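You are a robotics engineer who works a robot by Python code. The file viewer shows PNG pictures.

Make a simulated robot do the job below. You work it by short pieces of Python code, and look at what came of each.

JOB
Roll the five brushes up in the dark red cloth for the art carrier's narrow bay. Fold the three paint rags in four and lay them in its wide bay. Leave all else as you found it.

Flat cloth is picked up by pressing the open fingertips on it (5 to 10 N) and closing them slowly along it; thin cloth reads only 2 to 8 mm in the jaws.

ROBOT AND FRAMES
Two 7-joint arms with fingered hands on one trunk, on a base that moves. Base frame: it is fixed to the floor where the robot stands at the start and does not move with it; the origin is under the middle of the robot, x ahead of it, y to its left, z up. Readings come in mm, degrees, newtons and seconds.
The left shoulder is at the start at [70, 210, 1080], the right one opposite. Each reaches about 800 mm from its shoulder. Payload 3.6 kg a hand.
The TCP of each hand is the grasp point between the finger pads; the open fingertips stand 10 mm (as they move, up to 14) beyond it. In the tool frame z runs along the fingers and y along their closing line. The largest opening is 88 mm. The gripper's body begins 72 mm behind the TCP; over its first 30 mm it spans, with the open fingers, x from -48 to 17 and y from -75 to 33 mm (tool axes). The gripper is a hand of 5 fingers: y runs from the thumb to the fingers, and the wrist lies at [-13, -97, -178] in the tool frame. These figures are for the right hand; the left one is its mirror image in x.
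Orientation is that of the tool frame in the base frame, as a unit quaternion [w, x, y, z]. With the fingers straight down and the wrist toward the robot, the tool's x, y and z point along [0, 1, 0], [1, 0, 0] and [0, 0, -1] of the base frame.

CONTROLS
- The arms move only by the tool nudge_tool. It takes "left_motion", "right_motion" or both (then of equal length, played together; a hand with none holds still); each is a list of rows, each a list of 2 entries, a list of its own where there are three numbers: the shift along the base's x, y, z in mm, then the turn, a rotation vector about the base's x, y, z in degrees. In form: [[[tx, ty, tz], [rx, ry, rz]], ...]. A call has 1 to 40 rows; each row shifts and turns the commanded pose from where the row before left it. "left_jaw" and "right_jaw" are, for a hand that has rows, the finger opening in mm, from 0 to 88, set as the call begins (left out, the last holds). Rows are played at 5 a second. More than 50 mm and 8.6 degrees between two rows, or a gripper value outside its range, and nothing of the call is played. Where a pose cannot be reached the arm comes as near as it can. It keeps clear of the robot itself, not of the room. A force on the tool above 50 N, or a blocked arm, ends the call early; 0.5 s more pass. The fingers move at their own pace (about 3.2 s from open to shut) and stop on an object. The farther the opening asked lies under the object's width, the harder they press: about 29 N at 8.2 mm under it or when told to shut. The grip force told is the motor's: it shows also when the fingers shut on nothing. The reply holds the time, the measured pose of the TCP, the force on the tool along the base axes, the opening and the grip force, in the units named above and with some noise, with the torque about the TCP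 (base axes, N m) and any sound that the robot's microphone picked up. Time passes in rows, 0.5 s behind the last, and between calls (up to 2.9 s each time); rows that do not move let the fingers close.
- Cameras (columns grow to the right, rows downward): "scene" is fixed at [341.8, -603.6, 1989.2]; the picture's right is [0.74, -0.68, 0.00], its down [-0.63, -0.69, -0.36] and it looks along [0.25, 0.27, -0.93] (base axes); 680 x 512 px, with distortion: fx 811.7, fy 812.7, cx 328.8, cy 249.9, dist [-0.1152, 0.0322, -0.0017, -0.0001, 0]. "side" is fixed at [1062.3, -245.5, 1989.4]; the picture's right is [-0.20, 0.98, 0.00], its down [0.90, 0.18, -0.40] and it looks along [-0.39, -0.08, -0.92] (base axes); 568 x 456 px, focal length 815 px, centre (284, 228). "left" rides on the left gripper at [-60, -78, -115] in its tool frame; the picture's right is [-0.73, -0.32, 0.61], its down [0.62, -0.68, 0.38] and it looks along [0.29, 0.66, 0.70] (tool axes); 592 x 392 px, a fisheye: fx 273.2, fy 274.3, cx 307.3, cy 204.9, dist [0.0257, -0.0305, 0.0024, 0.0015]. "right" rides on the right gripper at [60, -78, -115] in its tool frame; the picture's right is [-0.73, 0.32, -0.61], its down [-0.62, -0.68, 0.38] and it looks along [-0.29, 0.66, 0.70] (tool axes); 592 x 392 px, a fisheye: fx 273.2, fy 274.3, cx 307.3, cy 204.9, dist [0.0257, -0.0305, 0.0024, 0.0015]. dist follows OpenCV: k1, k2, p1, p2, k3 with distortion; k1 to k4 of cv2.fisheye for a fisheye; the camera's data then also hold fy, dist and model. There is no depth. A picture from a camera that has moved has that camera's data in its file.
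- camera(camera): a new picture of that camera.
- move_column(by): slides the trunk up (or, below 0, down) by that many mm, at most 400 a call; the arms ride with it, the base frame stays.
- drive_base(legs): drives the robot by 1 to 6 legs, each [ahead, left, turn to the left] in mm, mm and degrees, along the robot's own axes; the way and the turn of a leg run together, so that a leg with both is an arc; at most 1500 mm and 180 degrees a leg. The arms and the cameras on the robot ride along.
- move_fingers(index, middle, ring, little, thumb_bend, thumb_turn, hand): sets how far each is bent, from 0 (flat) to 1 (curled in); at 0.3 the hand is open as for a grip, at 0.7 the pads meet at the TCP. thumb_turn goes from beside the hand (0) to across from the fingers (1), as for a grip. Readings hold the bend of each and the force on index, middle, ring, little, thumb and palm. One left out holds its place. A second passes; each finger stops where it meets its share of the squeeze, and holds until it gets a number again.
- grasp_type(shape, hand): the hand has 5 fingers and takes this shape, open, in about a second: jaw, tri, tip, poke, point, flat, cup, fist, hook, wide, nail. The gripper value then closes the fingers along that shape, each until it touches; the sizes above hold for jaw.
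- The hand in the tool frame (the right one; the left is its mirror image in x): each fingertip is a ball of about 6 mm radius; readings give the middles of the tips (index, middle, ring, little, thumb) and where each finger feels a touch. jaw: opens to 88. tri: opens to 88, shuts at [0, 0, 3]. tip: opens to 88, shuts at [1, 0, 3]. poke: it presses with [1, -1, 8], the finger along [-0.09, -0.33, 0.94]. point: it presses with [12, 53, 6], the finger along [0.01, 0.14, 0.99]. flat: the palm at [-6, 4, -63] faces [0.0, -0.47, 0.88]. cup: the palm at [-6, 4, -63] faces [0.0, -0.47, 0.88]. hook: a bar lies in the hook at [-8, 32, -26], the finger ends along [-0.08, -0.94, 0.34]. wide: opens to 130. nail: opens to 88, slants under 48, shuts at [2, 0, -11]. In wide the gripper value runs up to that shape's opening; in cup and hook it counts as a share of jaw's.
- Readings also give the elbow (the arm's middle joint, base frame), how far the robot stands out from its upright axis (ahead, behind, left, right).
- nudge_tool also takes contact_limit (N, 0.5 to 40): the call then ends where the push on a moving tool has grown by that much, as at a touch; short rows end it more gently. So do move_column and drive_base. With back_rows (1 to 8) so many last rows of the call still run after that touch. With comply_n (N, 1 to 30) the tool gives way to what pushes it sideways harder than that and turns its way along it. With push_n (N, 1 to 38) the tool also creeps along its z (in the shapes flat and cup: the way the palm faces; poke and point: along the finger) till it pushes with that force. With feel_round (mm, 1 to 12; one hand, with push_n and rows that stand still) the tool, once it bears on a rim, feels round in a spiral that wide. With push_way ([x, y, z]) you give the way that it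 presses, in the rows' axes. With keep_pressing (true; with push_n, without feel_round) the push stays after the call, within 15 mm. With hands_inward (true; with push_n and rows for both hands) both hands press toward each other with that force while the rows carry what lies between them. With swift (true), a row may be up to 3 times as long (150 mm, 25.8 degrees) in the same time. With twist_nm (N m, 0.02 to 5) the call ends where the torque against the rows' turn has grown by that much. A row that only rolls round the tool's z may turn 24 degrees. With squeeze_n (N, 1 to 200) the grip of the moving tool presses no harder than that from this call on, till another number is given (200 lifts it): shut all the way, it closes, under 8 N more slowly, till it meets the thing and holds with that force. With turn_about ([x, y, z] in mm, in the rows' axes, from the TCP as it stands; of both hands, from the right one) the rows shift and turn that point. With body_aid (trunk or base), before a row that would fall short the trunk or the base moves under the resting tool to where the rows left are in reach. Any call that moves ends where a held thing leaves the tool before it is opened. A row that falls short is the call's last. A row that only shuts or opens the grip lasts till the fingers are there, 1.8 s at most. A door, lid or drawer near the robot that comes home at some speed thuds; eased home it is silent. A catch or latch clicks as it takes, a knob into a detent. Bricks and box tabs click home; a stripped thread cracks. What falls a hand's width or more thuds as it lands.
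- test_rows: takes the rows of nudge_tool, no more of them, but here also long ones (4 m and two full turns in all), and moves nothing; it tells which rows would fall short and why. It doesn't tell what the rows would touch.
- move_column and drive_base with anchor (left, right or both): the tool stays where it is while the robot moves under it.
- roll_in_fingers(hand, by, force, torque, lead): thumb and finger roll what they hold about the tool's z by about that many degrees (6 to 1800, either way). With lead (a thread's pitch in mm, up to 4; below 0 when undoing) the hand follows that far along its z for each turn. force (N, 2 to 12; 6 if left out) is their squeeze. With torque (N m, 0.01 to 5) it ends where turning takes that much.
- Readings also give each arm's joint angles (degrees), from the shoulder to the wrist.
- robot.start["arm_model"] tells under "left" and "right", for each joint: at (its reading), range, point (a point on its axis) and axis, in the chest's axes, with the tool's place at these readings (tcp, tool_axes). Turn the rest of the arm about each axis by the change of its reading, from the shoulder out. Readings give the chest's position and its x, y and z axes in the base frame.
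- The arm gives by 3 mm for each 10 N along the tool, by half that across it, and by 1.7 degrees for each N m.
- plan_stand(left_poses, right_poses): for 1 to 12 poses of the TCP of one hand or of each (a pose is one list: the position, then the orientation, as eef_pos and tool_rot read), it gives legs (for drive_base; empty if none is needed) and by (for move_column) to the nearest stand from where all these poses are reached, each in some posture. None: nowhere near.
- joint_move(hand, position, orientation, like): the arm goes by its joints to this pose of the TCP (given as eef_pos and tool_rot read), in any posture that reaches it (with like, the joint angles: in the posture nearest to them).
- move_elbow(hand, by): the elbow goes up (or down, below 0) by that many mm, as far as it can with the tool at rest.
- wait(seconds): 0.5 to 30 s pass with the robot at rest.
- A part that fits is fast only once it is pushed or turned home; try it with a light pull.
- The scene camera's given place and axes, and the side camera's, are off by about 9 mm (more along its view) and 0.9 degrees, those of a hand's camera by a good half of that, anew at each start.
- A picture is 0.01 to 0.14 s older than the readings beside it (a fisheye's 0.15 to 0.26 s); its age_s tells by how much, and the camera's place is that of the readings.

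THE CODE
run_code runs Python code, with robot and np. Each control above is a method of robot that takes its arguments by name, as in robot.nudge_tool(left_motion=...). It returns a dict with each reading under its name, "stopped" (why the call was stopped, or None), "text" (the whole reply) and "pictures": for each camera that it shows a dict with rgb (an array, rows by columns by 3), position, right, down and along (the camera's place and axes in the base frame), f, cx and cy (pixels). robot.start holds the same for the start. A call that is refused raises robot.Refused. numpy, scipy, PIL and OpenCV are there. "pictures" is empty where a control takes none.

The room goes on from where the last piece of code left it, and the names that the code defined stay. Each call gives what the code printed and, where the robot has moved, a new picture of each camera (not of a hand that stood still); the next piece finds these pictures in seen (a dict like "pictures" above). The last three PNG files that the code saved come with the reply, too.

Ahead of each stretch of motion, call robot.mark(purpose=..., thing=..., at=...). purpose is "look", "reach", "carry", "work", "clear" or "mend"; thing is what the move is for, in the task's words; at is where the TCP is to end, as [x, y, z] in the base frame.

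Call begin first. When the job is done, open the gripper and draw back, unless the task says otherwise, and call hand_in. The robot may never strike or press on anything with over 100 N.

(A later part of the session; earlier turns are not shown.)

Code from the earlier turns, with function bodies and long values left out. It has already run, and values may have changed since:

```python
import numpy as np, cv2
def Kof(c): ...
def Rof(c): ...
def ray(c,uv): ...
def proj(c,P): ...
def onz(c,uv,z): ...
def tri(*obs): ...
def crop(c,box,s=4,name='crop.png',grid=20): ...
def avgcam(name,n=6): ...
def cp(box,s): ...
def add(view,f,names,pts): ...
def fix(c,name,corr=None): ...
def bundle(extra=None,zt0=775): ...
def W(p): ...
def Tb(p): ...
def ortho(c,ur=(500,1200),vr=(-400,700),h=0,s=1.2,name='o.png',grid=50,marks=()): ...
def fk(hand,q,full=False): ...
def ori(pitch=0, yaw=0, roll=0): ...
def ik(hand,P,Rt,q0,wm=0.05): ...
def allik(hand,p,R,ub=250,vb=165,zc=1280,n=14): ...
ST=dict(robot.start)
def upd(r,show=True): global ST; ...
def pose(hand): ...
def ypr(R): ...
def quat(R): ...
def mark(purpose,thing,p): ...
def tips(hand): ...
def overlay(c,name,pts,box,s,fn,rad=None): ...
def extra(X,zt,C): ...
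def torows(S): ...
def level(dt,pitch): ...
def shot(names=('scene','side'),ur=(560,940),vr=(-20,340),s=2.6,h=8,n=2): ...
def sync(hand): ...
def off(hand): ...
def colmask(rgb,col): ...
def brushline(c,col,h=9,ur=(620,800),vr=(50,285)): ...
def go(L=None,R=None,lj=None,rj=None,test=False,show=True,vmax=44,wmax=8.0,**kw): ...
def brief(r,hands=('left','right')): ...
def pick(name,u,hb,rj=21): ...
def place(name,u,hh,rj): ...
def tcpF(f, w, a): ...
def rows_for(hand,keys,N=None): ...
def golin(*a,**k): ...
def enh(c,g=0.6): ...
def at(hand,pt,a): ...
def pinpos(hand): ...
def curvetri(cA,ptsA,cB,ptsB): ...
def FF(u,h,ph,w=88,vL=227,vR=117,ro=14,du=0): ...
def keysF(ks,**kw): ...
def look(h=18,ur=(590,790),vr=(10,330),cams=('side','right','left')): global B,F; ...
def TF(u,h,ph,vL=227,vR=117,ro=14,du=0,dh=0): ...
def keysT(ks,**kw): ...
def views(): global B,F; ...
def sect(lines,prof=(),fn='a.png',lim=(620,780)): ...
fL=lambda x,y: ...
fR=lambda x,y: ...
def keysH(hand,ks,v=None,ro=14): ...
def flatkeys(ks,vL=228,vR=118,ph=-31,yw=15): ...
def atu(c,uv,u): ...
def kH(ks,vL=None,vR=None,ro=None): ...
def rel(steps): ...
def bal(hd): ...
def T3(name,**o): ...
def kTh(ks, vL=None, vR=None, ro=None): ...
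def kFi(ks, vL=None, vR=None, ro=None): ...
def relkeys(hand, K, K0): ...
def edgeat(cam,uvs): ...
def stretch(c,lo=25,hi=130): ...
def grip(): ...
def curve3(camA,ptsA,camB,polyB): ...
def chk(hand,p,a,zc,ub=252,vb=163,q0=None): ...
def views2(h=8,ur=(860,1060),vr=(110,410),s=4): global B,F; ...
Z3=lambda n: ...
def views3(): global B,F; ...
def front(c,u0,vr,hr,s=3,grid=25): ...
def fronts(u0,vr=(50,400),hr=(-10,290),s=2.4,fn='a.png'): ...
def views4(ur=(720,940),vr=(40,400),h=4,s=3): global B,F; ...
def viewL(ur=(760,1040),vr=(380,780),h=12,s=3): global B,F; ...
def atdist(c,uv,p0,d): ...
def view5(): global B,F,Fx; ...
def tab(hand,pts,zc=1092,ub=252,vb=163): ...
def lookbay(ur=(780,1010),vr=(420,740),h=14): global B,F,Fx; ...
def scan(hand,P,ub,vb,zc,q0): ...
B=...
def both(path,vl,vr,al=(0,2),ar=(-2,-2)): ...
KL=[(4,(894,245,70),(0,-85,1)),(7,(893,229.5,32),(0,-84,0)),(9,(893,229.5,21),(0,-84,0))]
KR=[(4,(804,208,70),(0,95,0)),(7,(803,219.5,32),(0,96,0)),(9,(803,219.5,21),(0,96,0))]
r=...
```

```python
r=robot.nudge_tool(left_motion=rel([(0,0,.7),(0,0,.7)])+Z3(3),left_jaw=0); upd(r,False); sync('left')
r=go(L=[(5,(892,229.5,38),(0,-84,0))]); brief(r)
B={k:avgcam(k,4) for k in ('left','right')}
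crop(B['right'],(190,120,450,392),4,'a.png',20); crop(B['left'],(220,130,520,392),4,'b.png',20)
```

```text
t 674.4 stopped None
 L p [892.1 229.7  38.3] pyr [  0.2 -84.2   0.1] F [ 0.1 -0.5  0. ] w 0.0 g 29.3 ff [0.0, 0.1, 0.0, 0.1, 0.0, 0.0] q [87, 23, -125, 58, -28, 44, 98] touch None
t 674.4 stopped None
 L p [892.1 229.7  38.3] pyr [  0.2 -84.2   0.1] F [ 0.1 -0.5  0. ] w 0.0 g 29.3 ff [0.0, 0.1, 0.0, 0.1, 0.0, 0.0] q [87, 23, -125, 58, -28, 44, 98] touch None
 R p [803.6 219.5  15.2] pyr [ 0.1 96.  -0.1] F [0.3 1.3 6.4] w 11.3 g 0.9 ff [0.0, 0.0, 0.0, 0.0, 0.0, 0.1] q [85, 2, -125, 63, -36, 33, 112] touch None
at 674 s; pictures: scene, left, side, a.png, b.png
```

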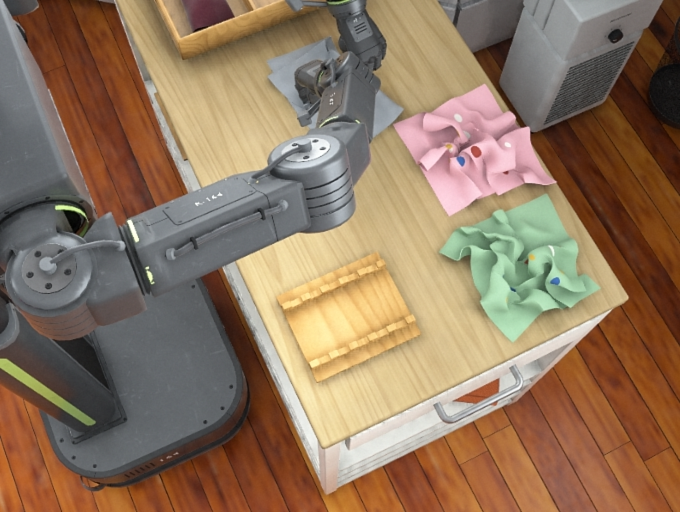

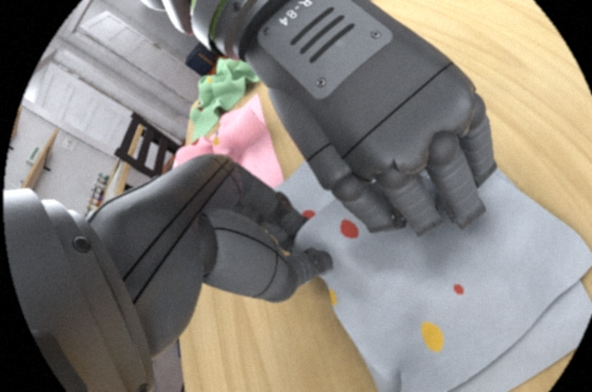

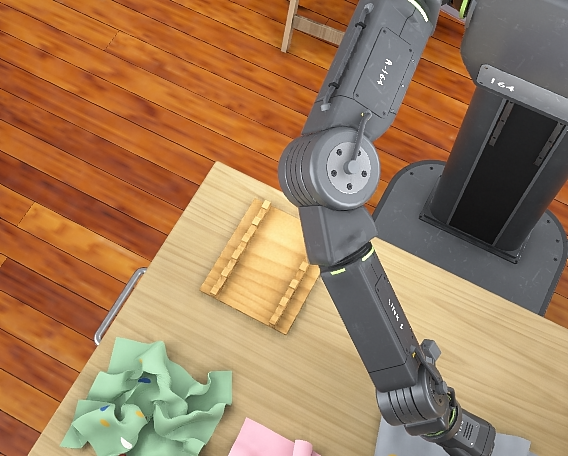

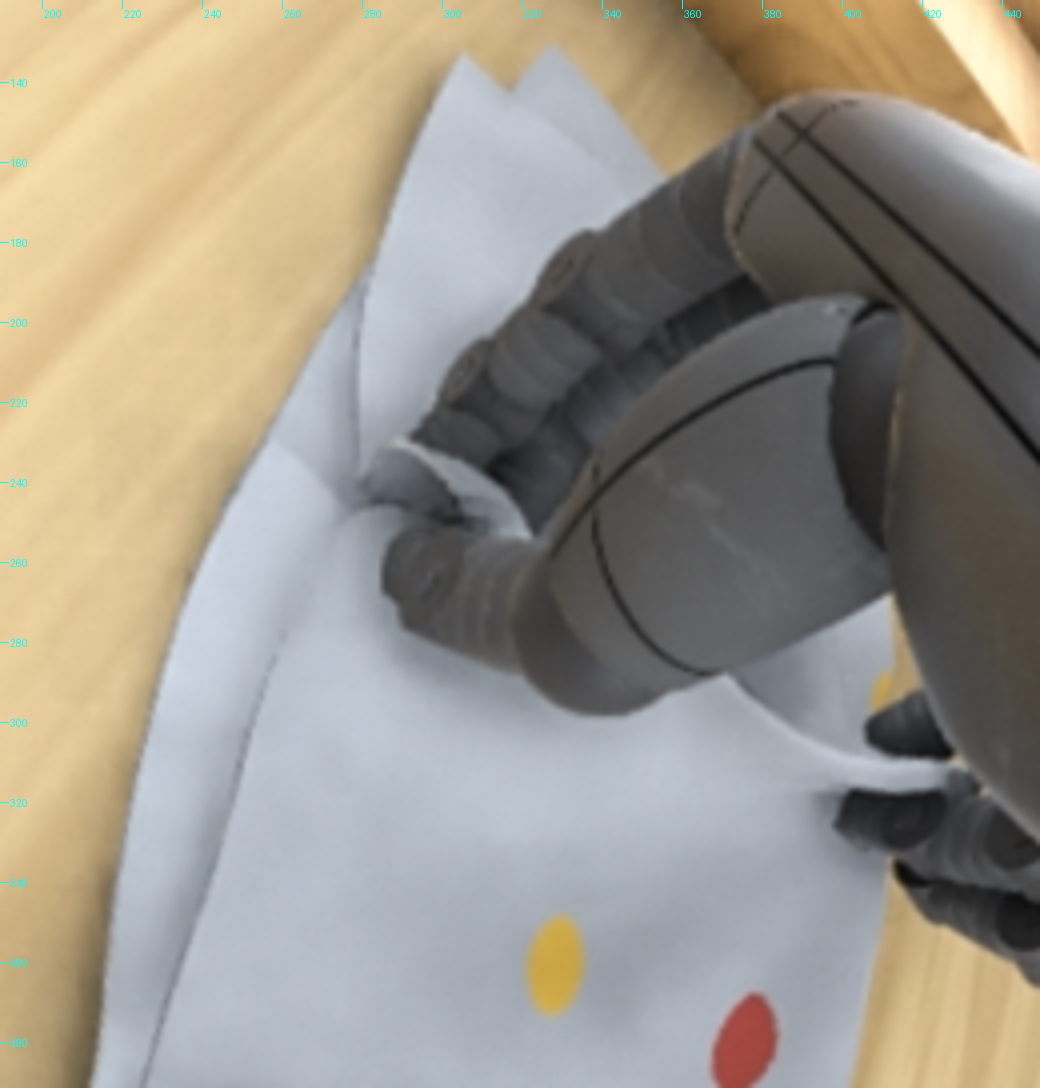

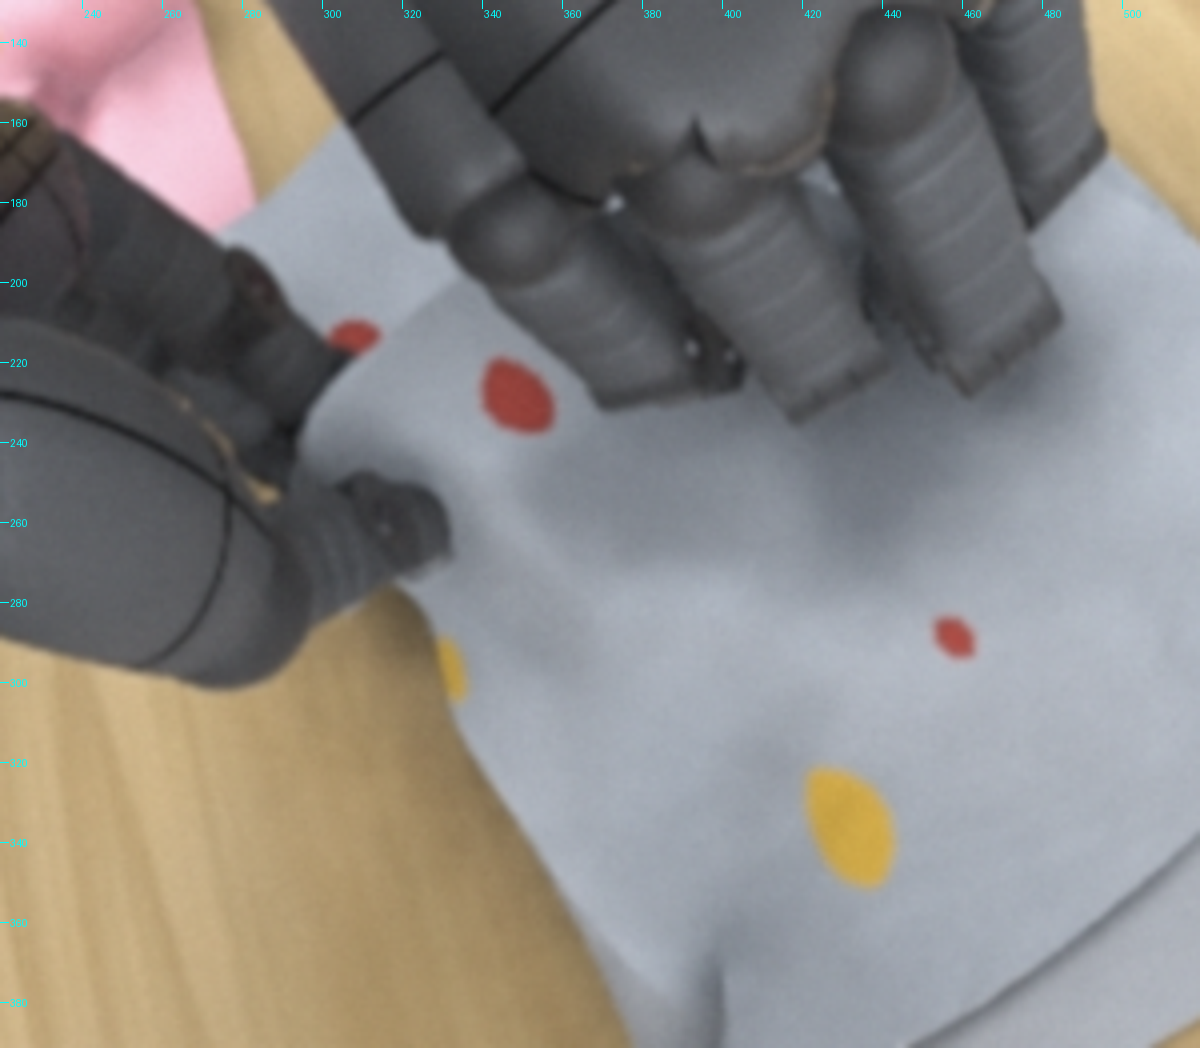

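```python
import inspect
views4((720,960),(60,400),4,3)
for h in ('left','right'):
    print(h,pose(h)[0].round(1),np.round(ypr(pose(h)[1]),1),ST[h+'_contact_force'],[ (k,ST[k]) for k in ST if k.startswith(h) and ('grip' in k or 'open' in k)])
    print(tips(h).round(1))
print([k for k in ST])
```

```text
left [892.1 229.7  38.3] [  0.2 -84.2   0.1] [0.0, -0.5, 0.0] [('left_gripper_width', 0.0), ('left_gripper_force', 29.3)]
[[887.6 220.2  33.7]
 [897.5 224.1  34.3]
 [914.1 232.3  38.1]
 [927.5 231.4  48.5]
 [886.4 233.3  37.1]]
right [803.6 219.5  15.2] [ 0.1 96.  -0.1] [0.7, 1.1, 6.4] [('right_gripper_width', 11.3), ('right_gripper_force', 0.9)]
[[797.8 227.3  12.7]
 [811.4 229.2  11.7]
 [825.6 226.5  14.4]
 [838.8 229.4  26. ]
 [804.7 211.5  14. ]]
['stopped', 'text', 't', 'left_eef_pos', 'left_tool_rot', 'left_contact_force', 'left_moment', 'left_gripper_width', 'left_gripper_force', 'left_shape', 'left_bend', 'left_finger forces', 'left_fingertips', 'left_joint angles', 'left_elbow', 'right_eef_pos', 'right_tool_rot', 'right_contact_force', 'right_moment', 'right_gripper_width', 'right_gripper_force', 'right_shape', 'right_bend', 'right_finger forces', 'right_fingertips', 'right_joint angles', 'right_elbow', 'trunk travel left (down, up)', 'robot x, y, heading', 'stands out', 'chest position', 'chest axes', 'pictures', 'arm_model', "right joints allow a turn about the tool's z of", 'right_touch', 'stopped in row 4 (right hand)', 'left_mean force', 'right_mean force', "left joints allow a turn about the tool's z of", 'taken', 'stopped in row 4 (left hand)', 'stopped in row 9 (right hand)', 'stopped in row 5 (right hand)', 'left_touch']
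at 674 s; pictures: c.png, b.png, a.png
```

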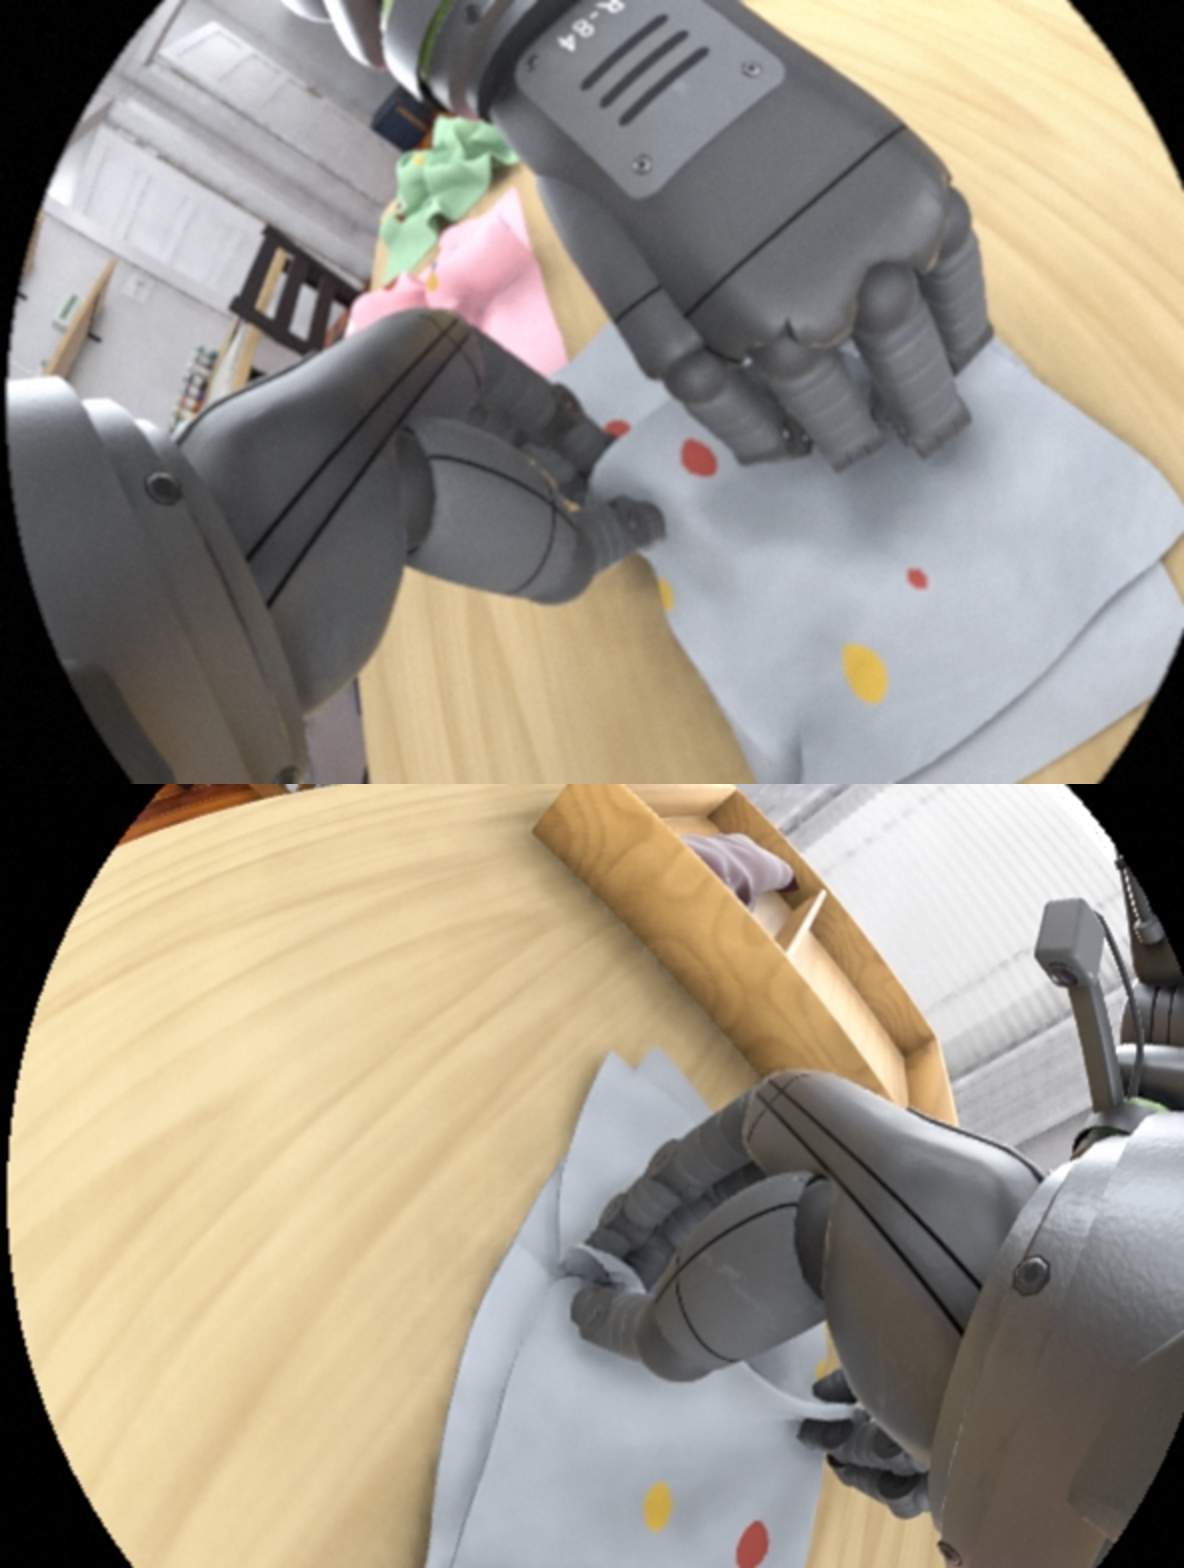

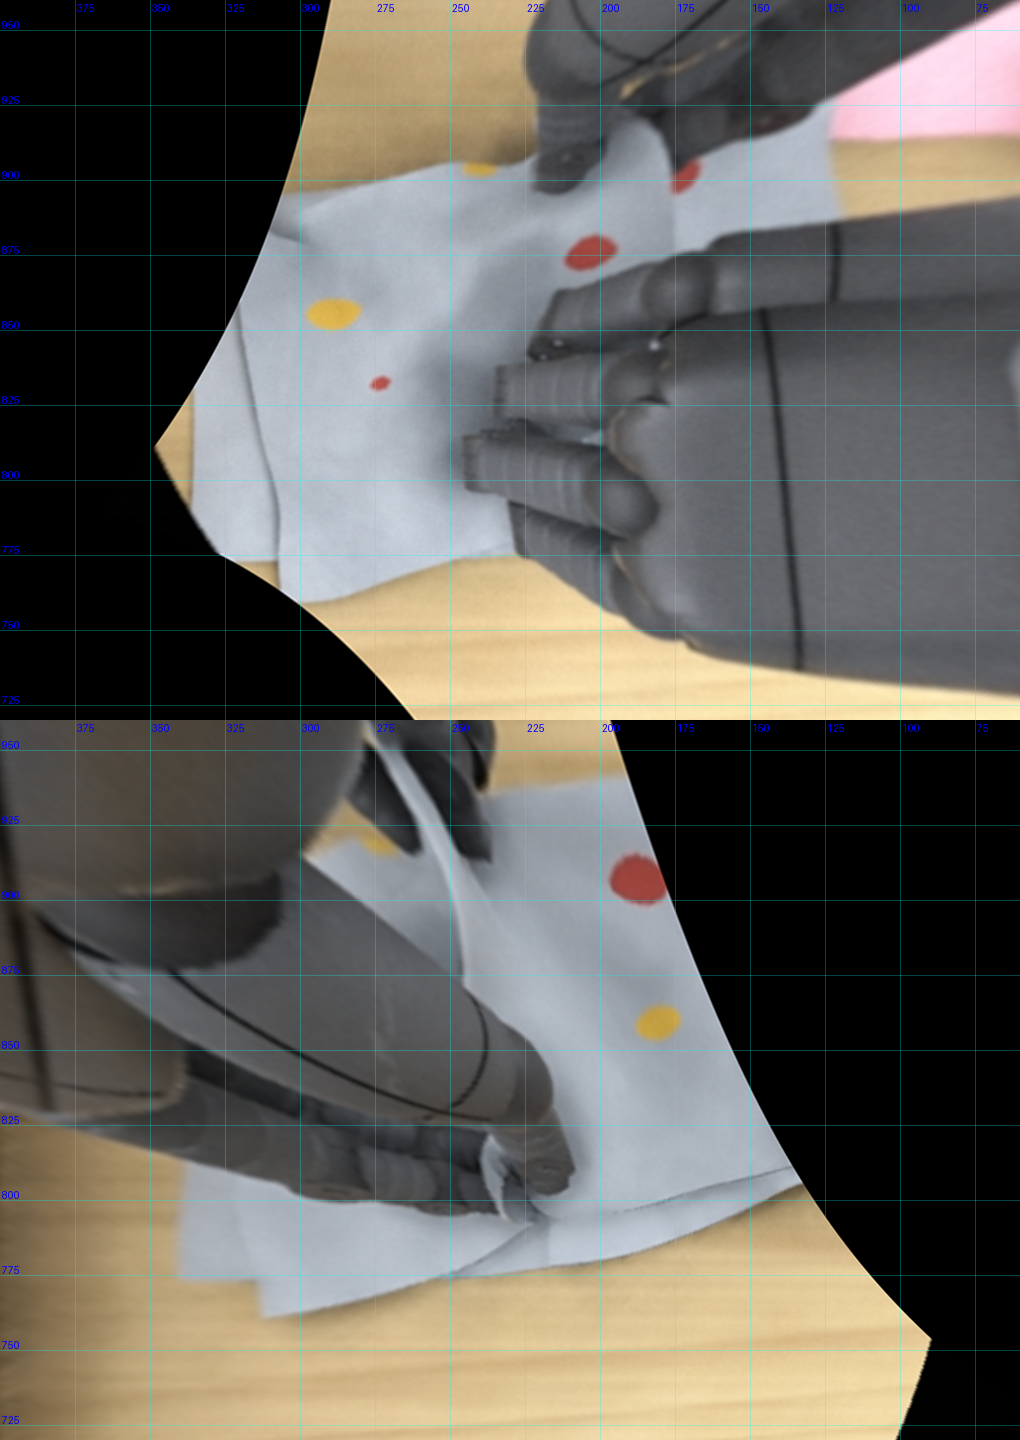

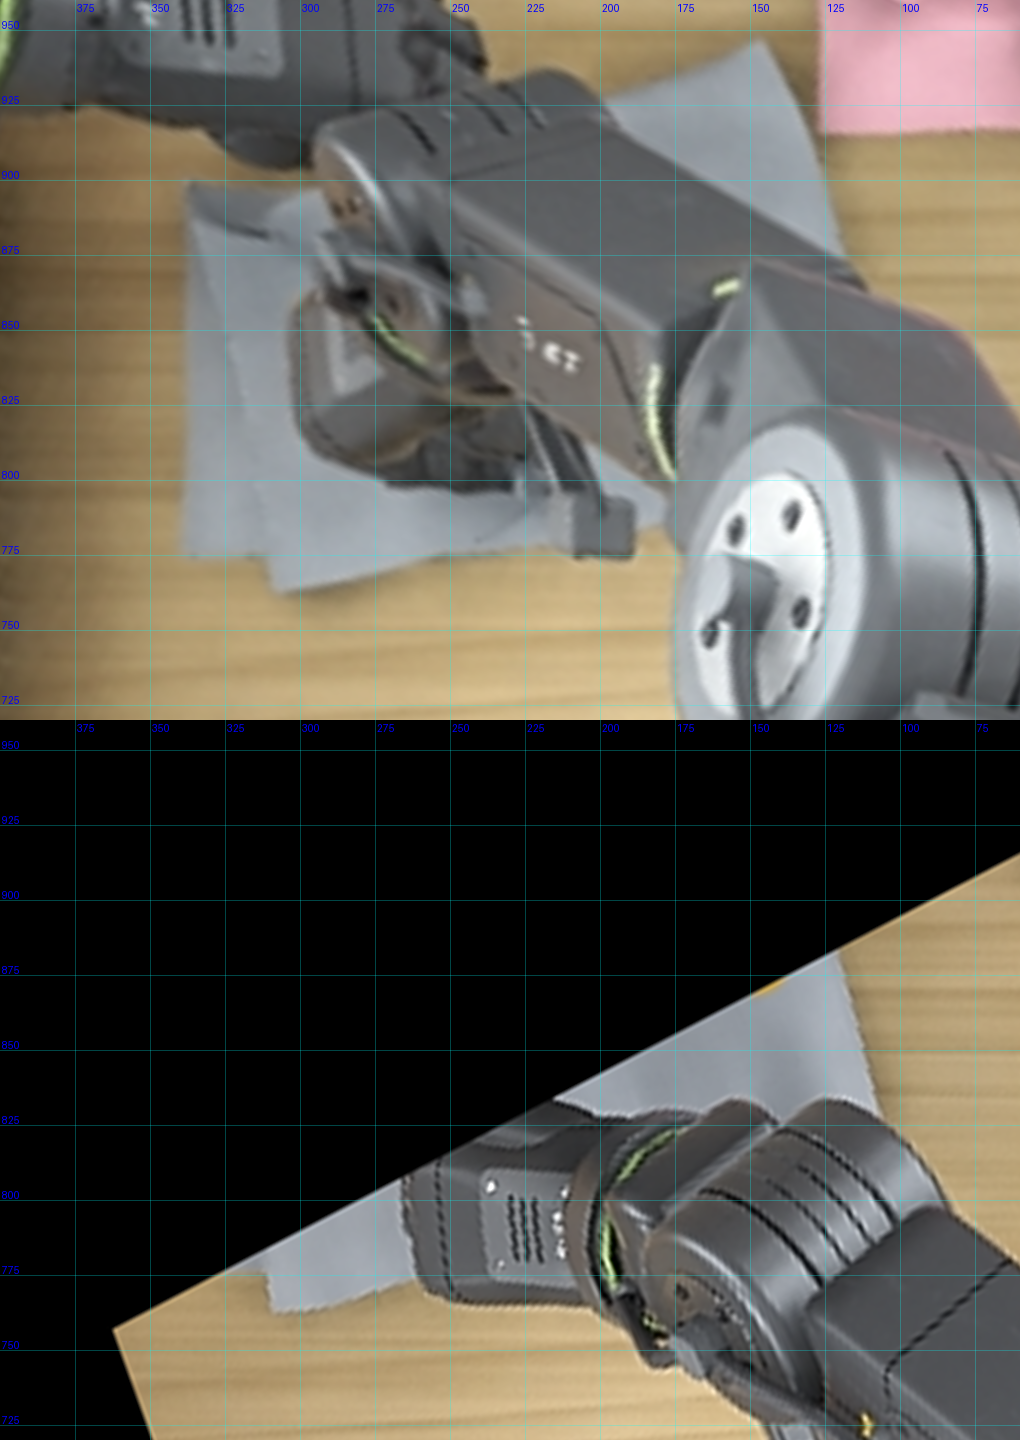

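```python
mark('work','grey paint rag',(803,221,50))
r=robot.nudge_tool(right_motion=rel([(0,0,1.4)])+Z3(3),right_jaw=0); upd(r); sync('right')
r=go(L=[(6,(892,228,54),(0,-85,0))],R=[(6,(803.5,221,50),(0,95,0))])
views4((720,960),(60,400),4,3)
```

```text
t 675.6 stopped None
 L p [892.3 229.2  38.4] pyr [  0.2 -84.2   0.1] F [ 0.1 -0.5  0.1] w 0.0 g 28.4 ff [0.1, 0.0, 0.0, 0.0, 0.0, 0.1] q [88, 23, -125, 58, -28, 44, 98] touch None
 R p [803.4 218.6  15.8] pyr [ 0.1 96.  -0.1] F [ 1.6 -0.7  4.7] w 3.6 g 28.4 ff [0.0, 0.0, 0.1, 0.0, 0.0, 0.0] q [86, 2, -125, 64, -36, 33, 113] touch None
t 677.5 stopped None
 L p [892.9 228.4  54.7] pyr [  0.1 -84.7  -0. ] F [ 0.4 -0.1  1.2] w 0.0 g 28.5 ff [0.0, 0.1, 0.1, 0.0, 0.1, 0.1] q [90, 24, -125, 60, -28, 45, 99] touch None
 R p [802.9 221.6  49.9] pyr [ 0.  95.2  0.5] F [ 0.6 -0.5 -1.6] w 0.5 g 29.6 ff [0.1, 0.0, 0.1, 0.0, 0.0, 0.0] q [91, 3, -125, 68, -35, 33, 117] touch None
at 678 s; pictures: scene, right, left, side, c.png, b.png, a.png
```

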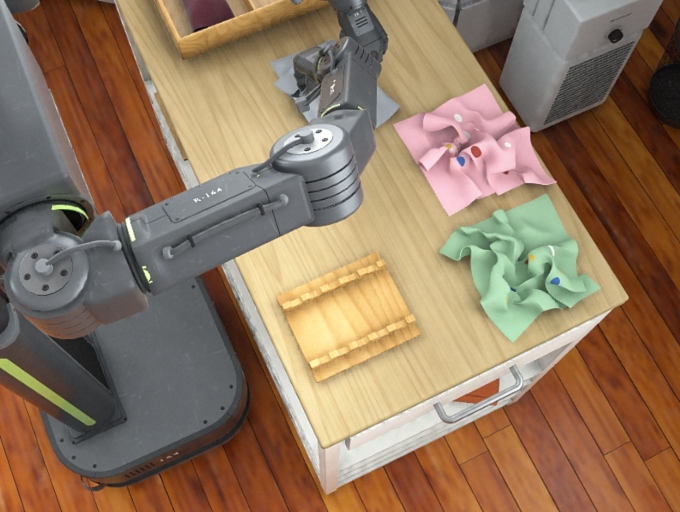

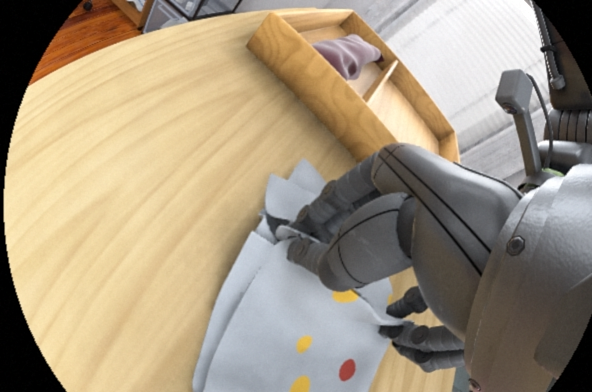

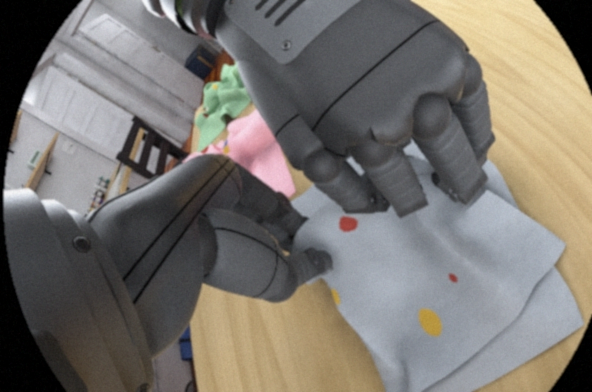

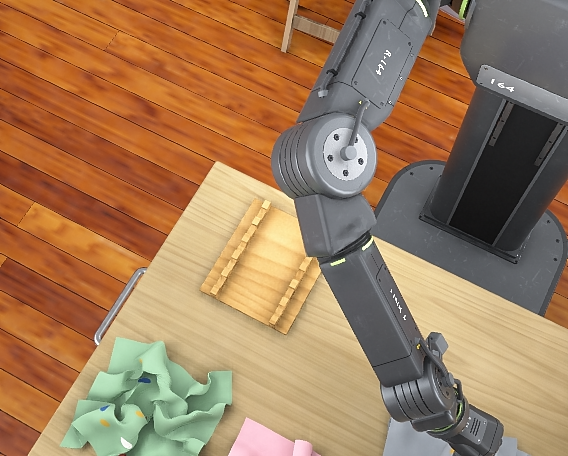

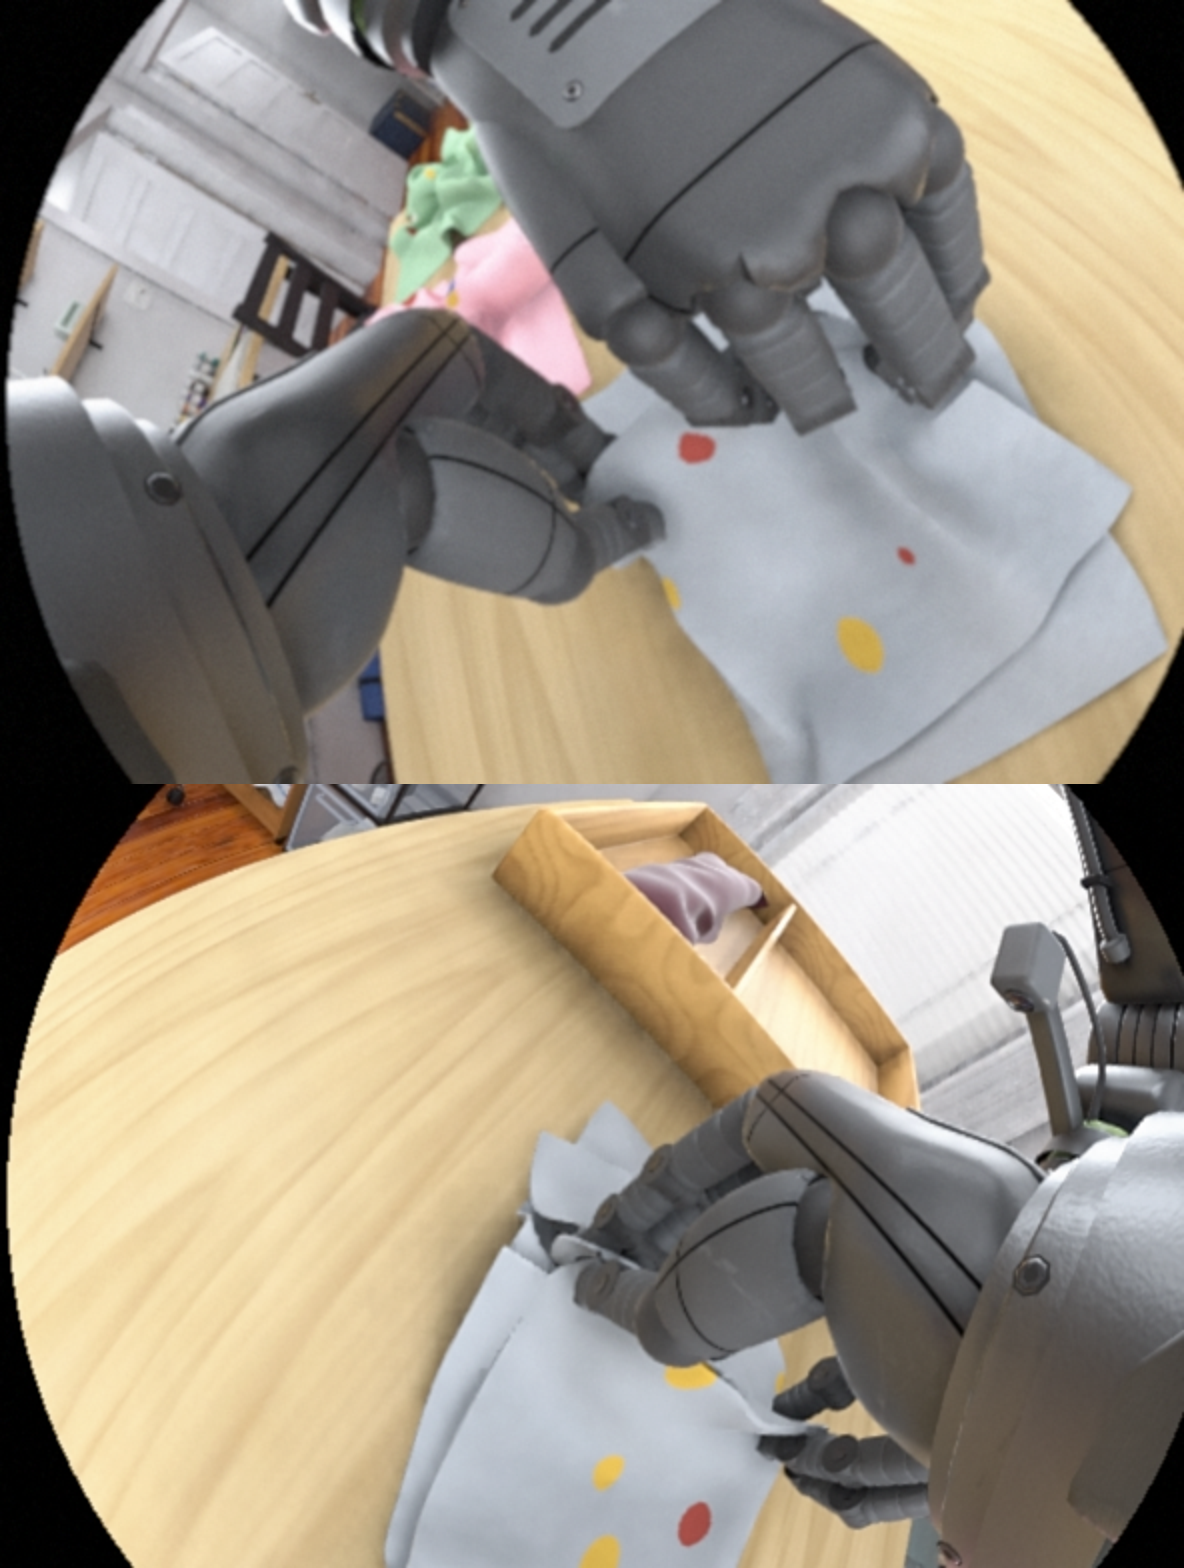

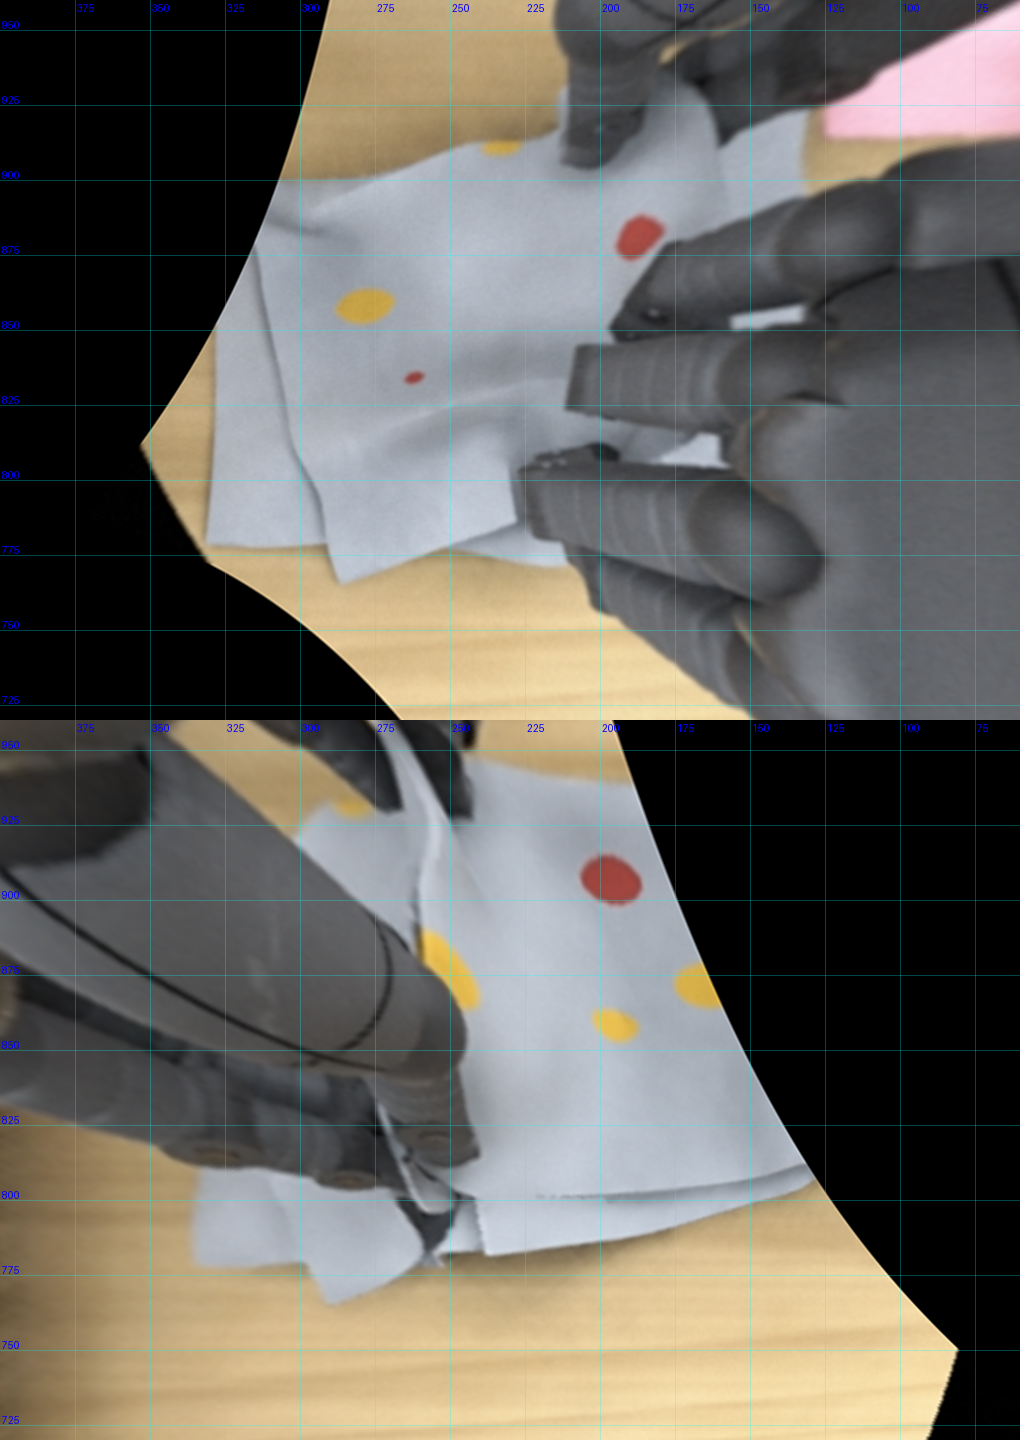

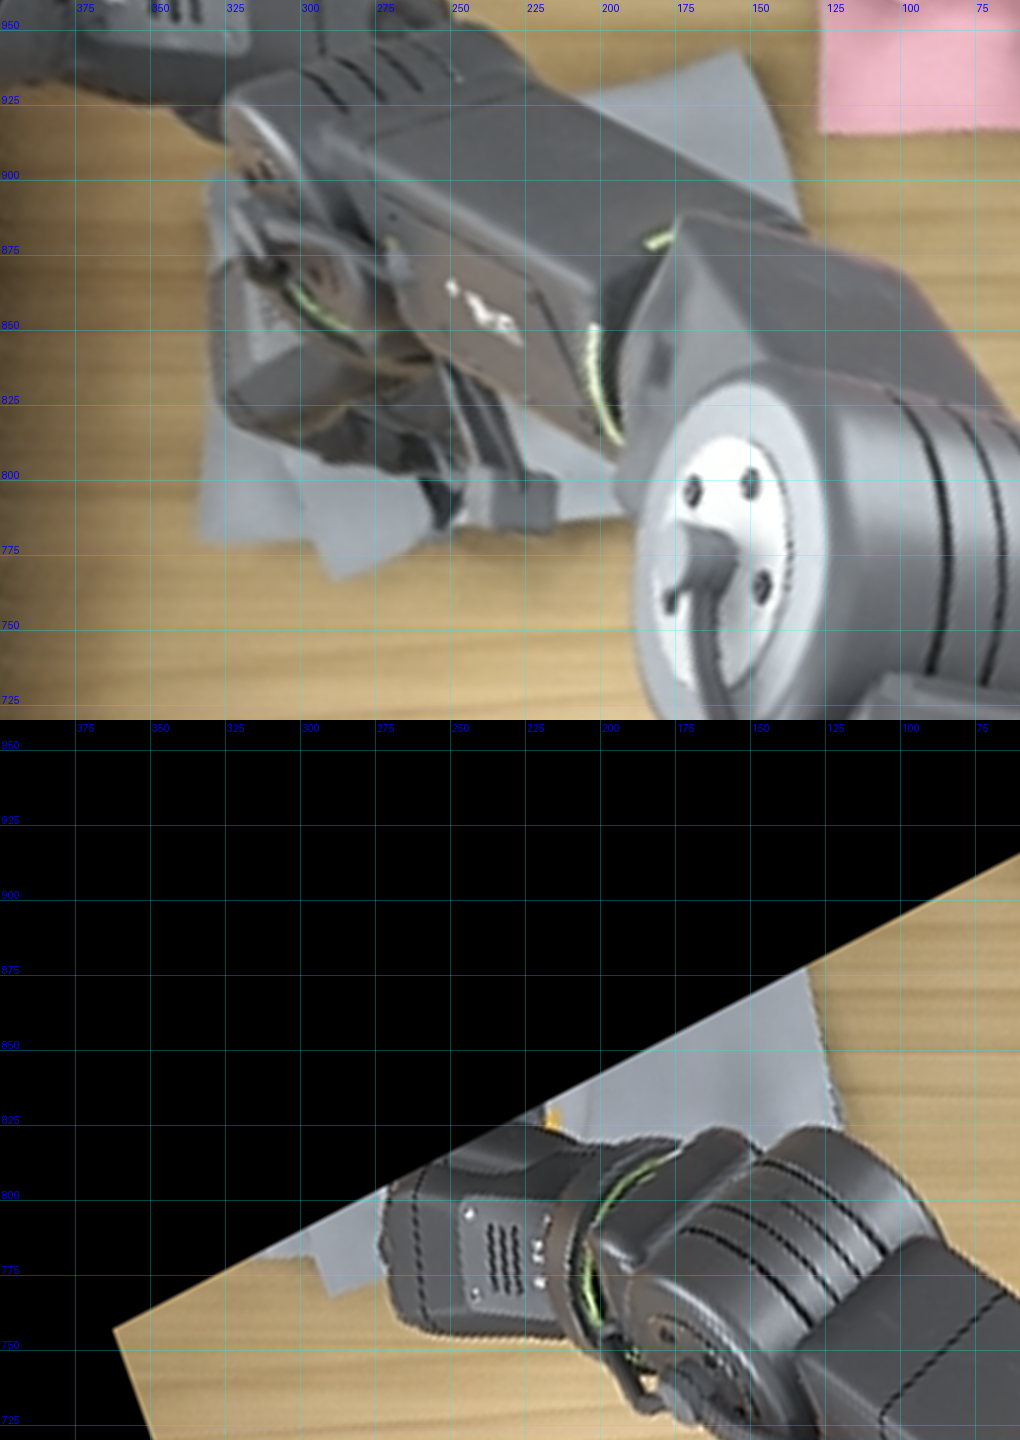

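```python
B['right']=avgcam('right',8)
crop(enh(B['right'],.9),(215,150,345,290),9,'a.png',10)
B['left']=avgcam('left',8)
crop(enh(B['left'],.9),(380,110,592,330),5,'b.png',20)
print(tips('right').round(1)); print(Tb(B['right']['position']))
```

```text
[[794.4 230.2  44.6]
 [808.3 228.2  45.9]
 [827.1 223.8  49. ]
 [839.  225.1  60.7]
 [800.4 219.4  50.5]]
[751.7 138.6 164. ]
at 678 s; pictures: a.png, b.png
```

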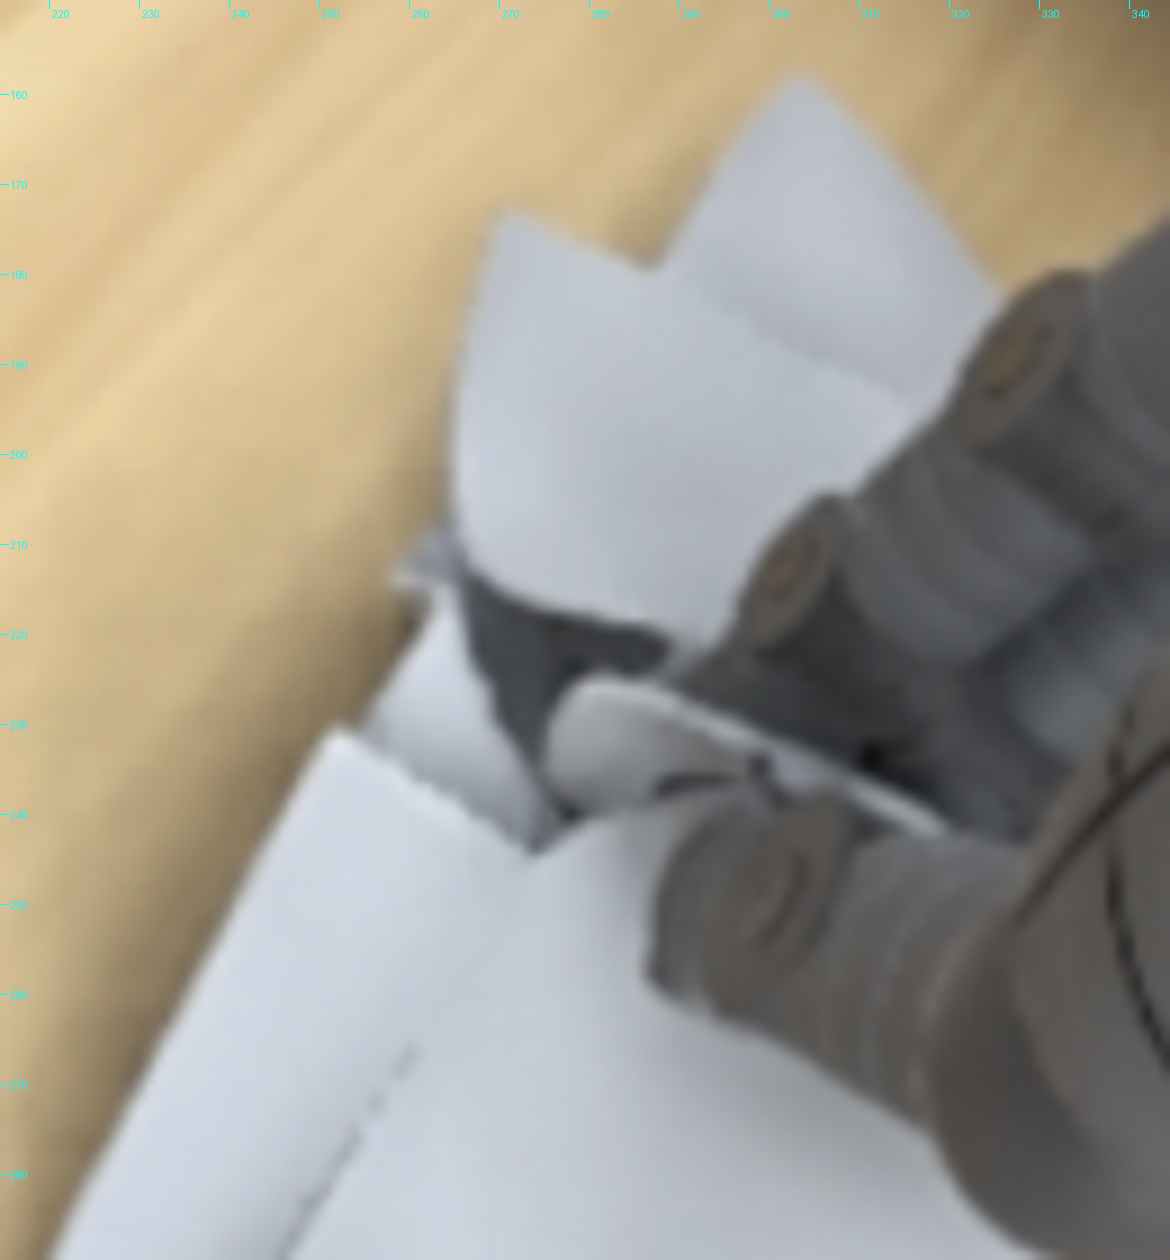

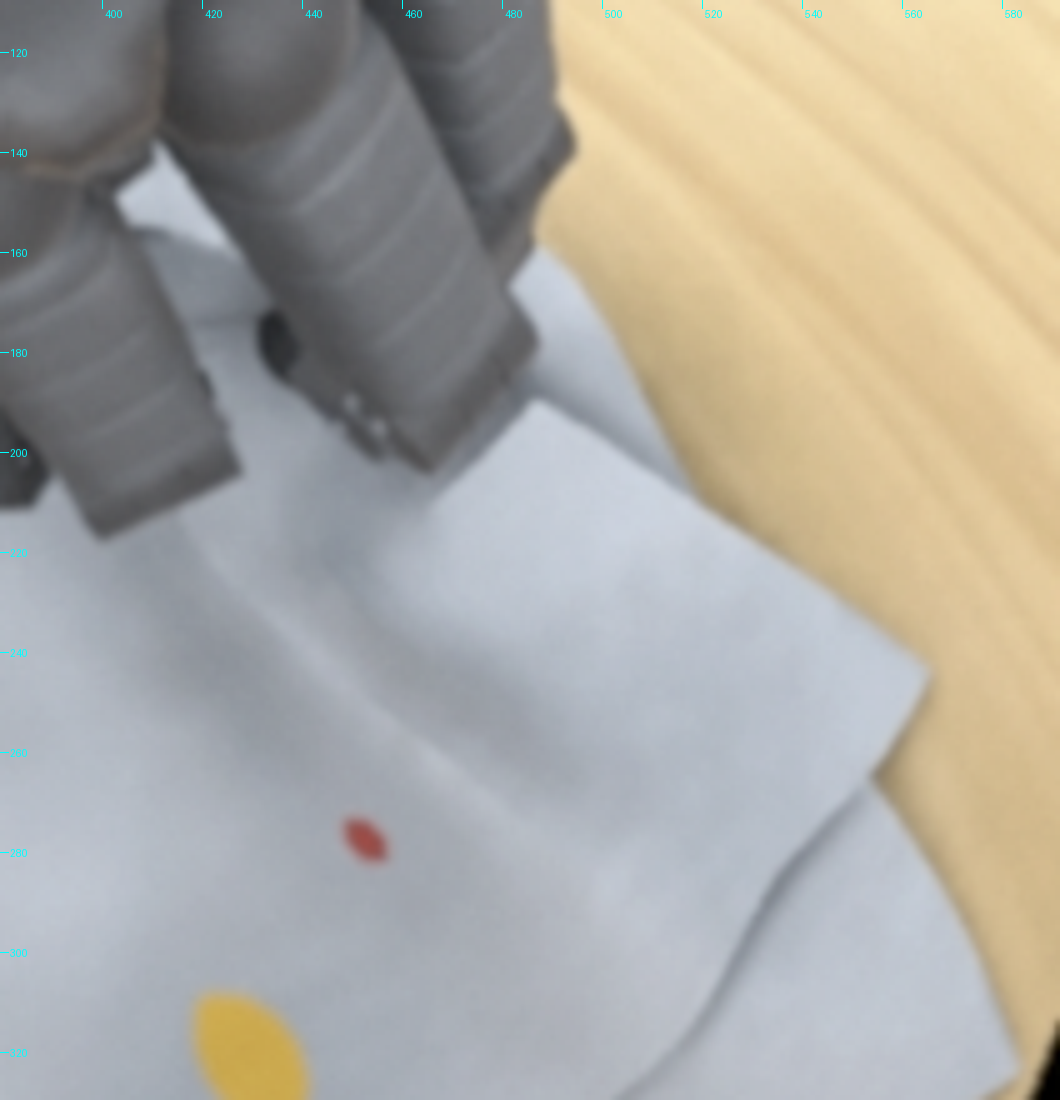

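```python
mark('work','grey paint rag',(803,224,105))
r=go(L=[(6,(893,227,108),(0,-87,0))],R=[(6,(803,224,105),(0,93,0))])
views4((720,960),(60,400),4,3)
B['right']=avgcam('right',6)
crop(enh(B['right'],.9),(170,130,420,392),4,'a.png',20)
```

```text
t 679.2 stopped None
 L p [893.4 227.7 107.9] pyr [  0.1 -86.7  -0.1] F [ 0.3 -0.   0.3] w 0.0 g 28.7 ff [0.1, 0.1, 0.0, 0.1, 0.1, 0.0] q [96, 25, -125, 64, -28, 49, 102] touch None
 R p [803.2 223.9 105. ] pyr [ 0.2 93.2  0.4] F [ 0.7 -0.4 -1.8] w 0.5 g 29.0 ff [0.0, 0.1, 0.0, 0.0, 0.0, 0.1] q [99, 4, -125, 74, -34, 32, 123] touch None
at 679 s; pictures: scene, right, left, side, c.png, b.png, a.png
```

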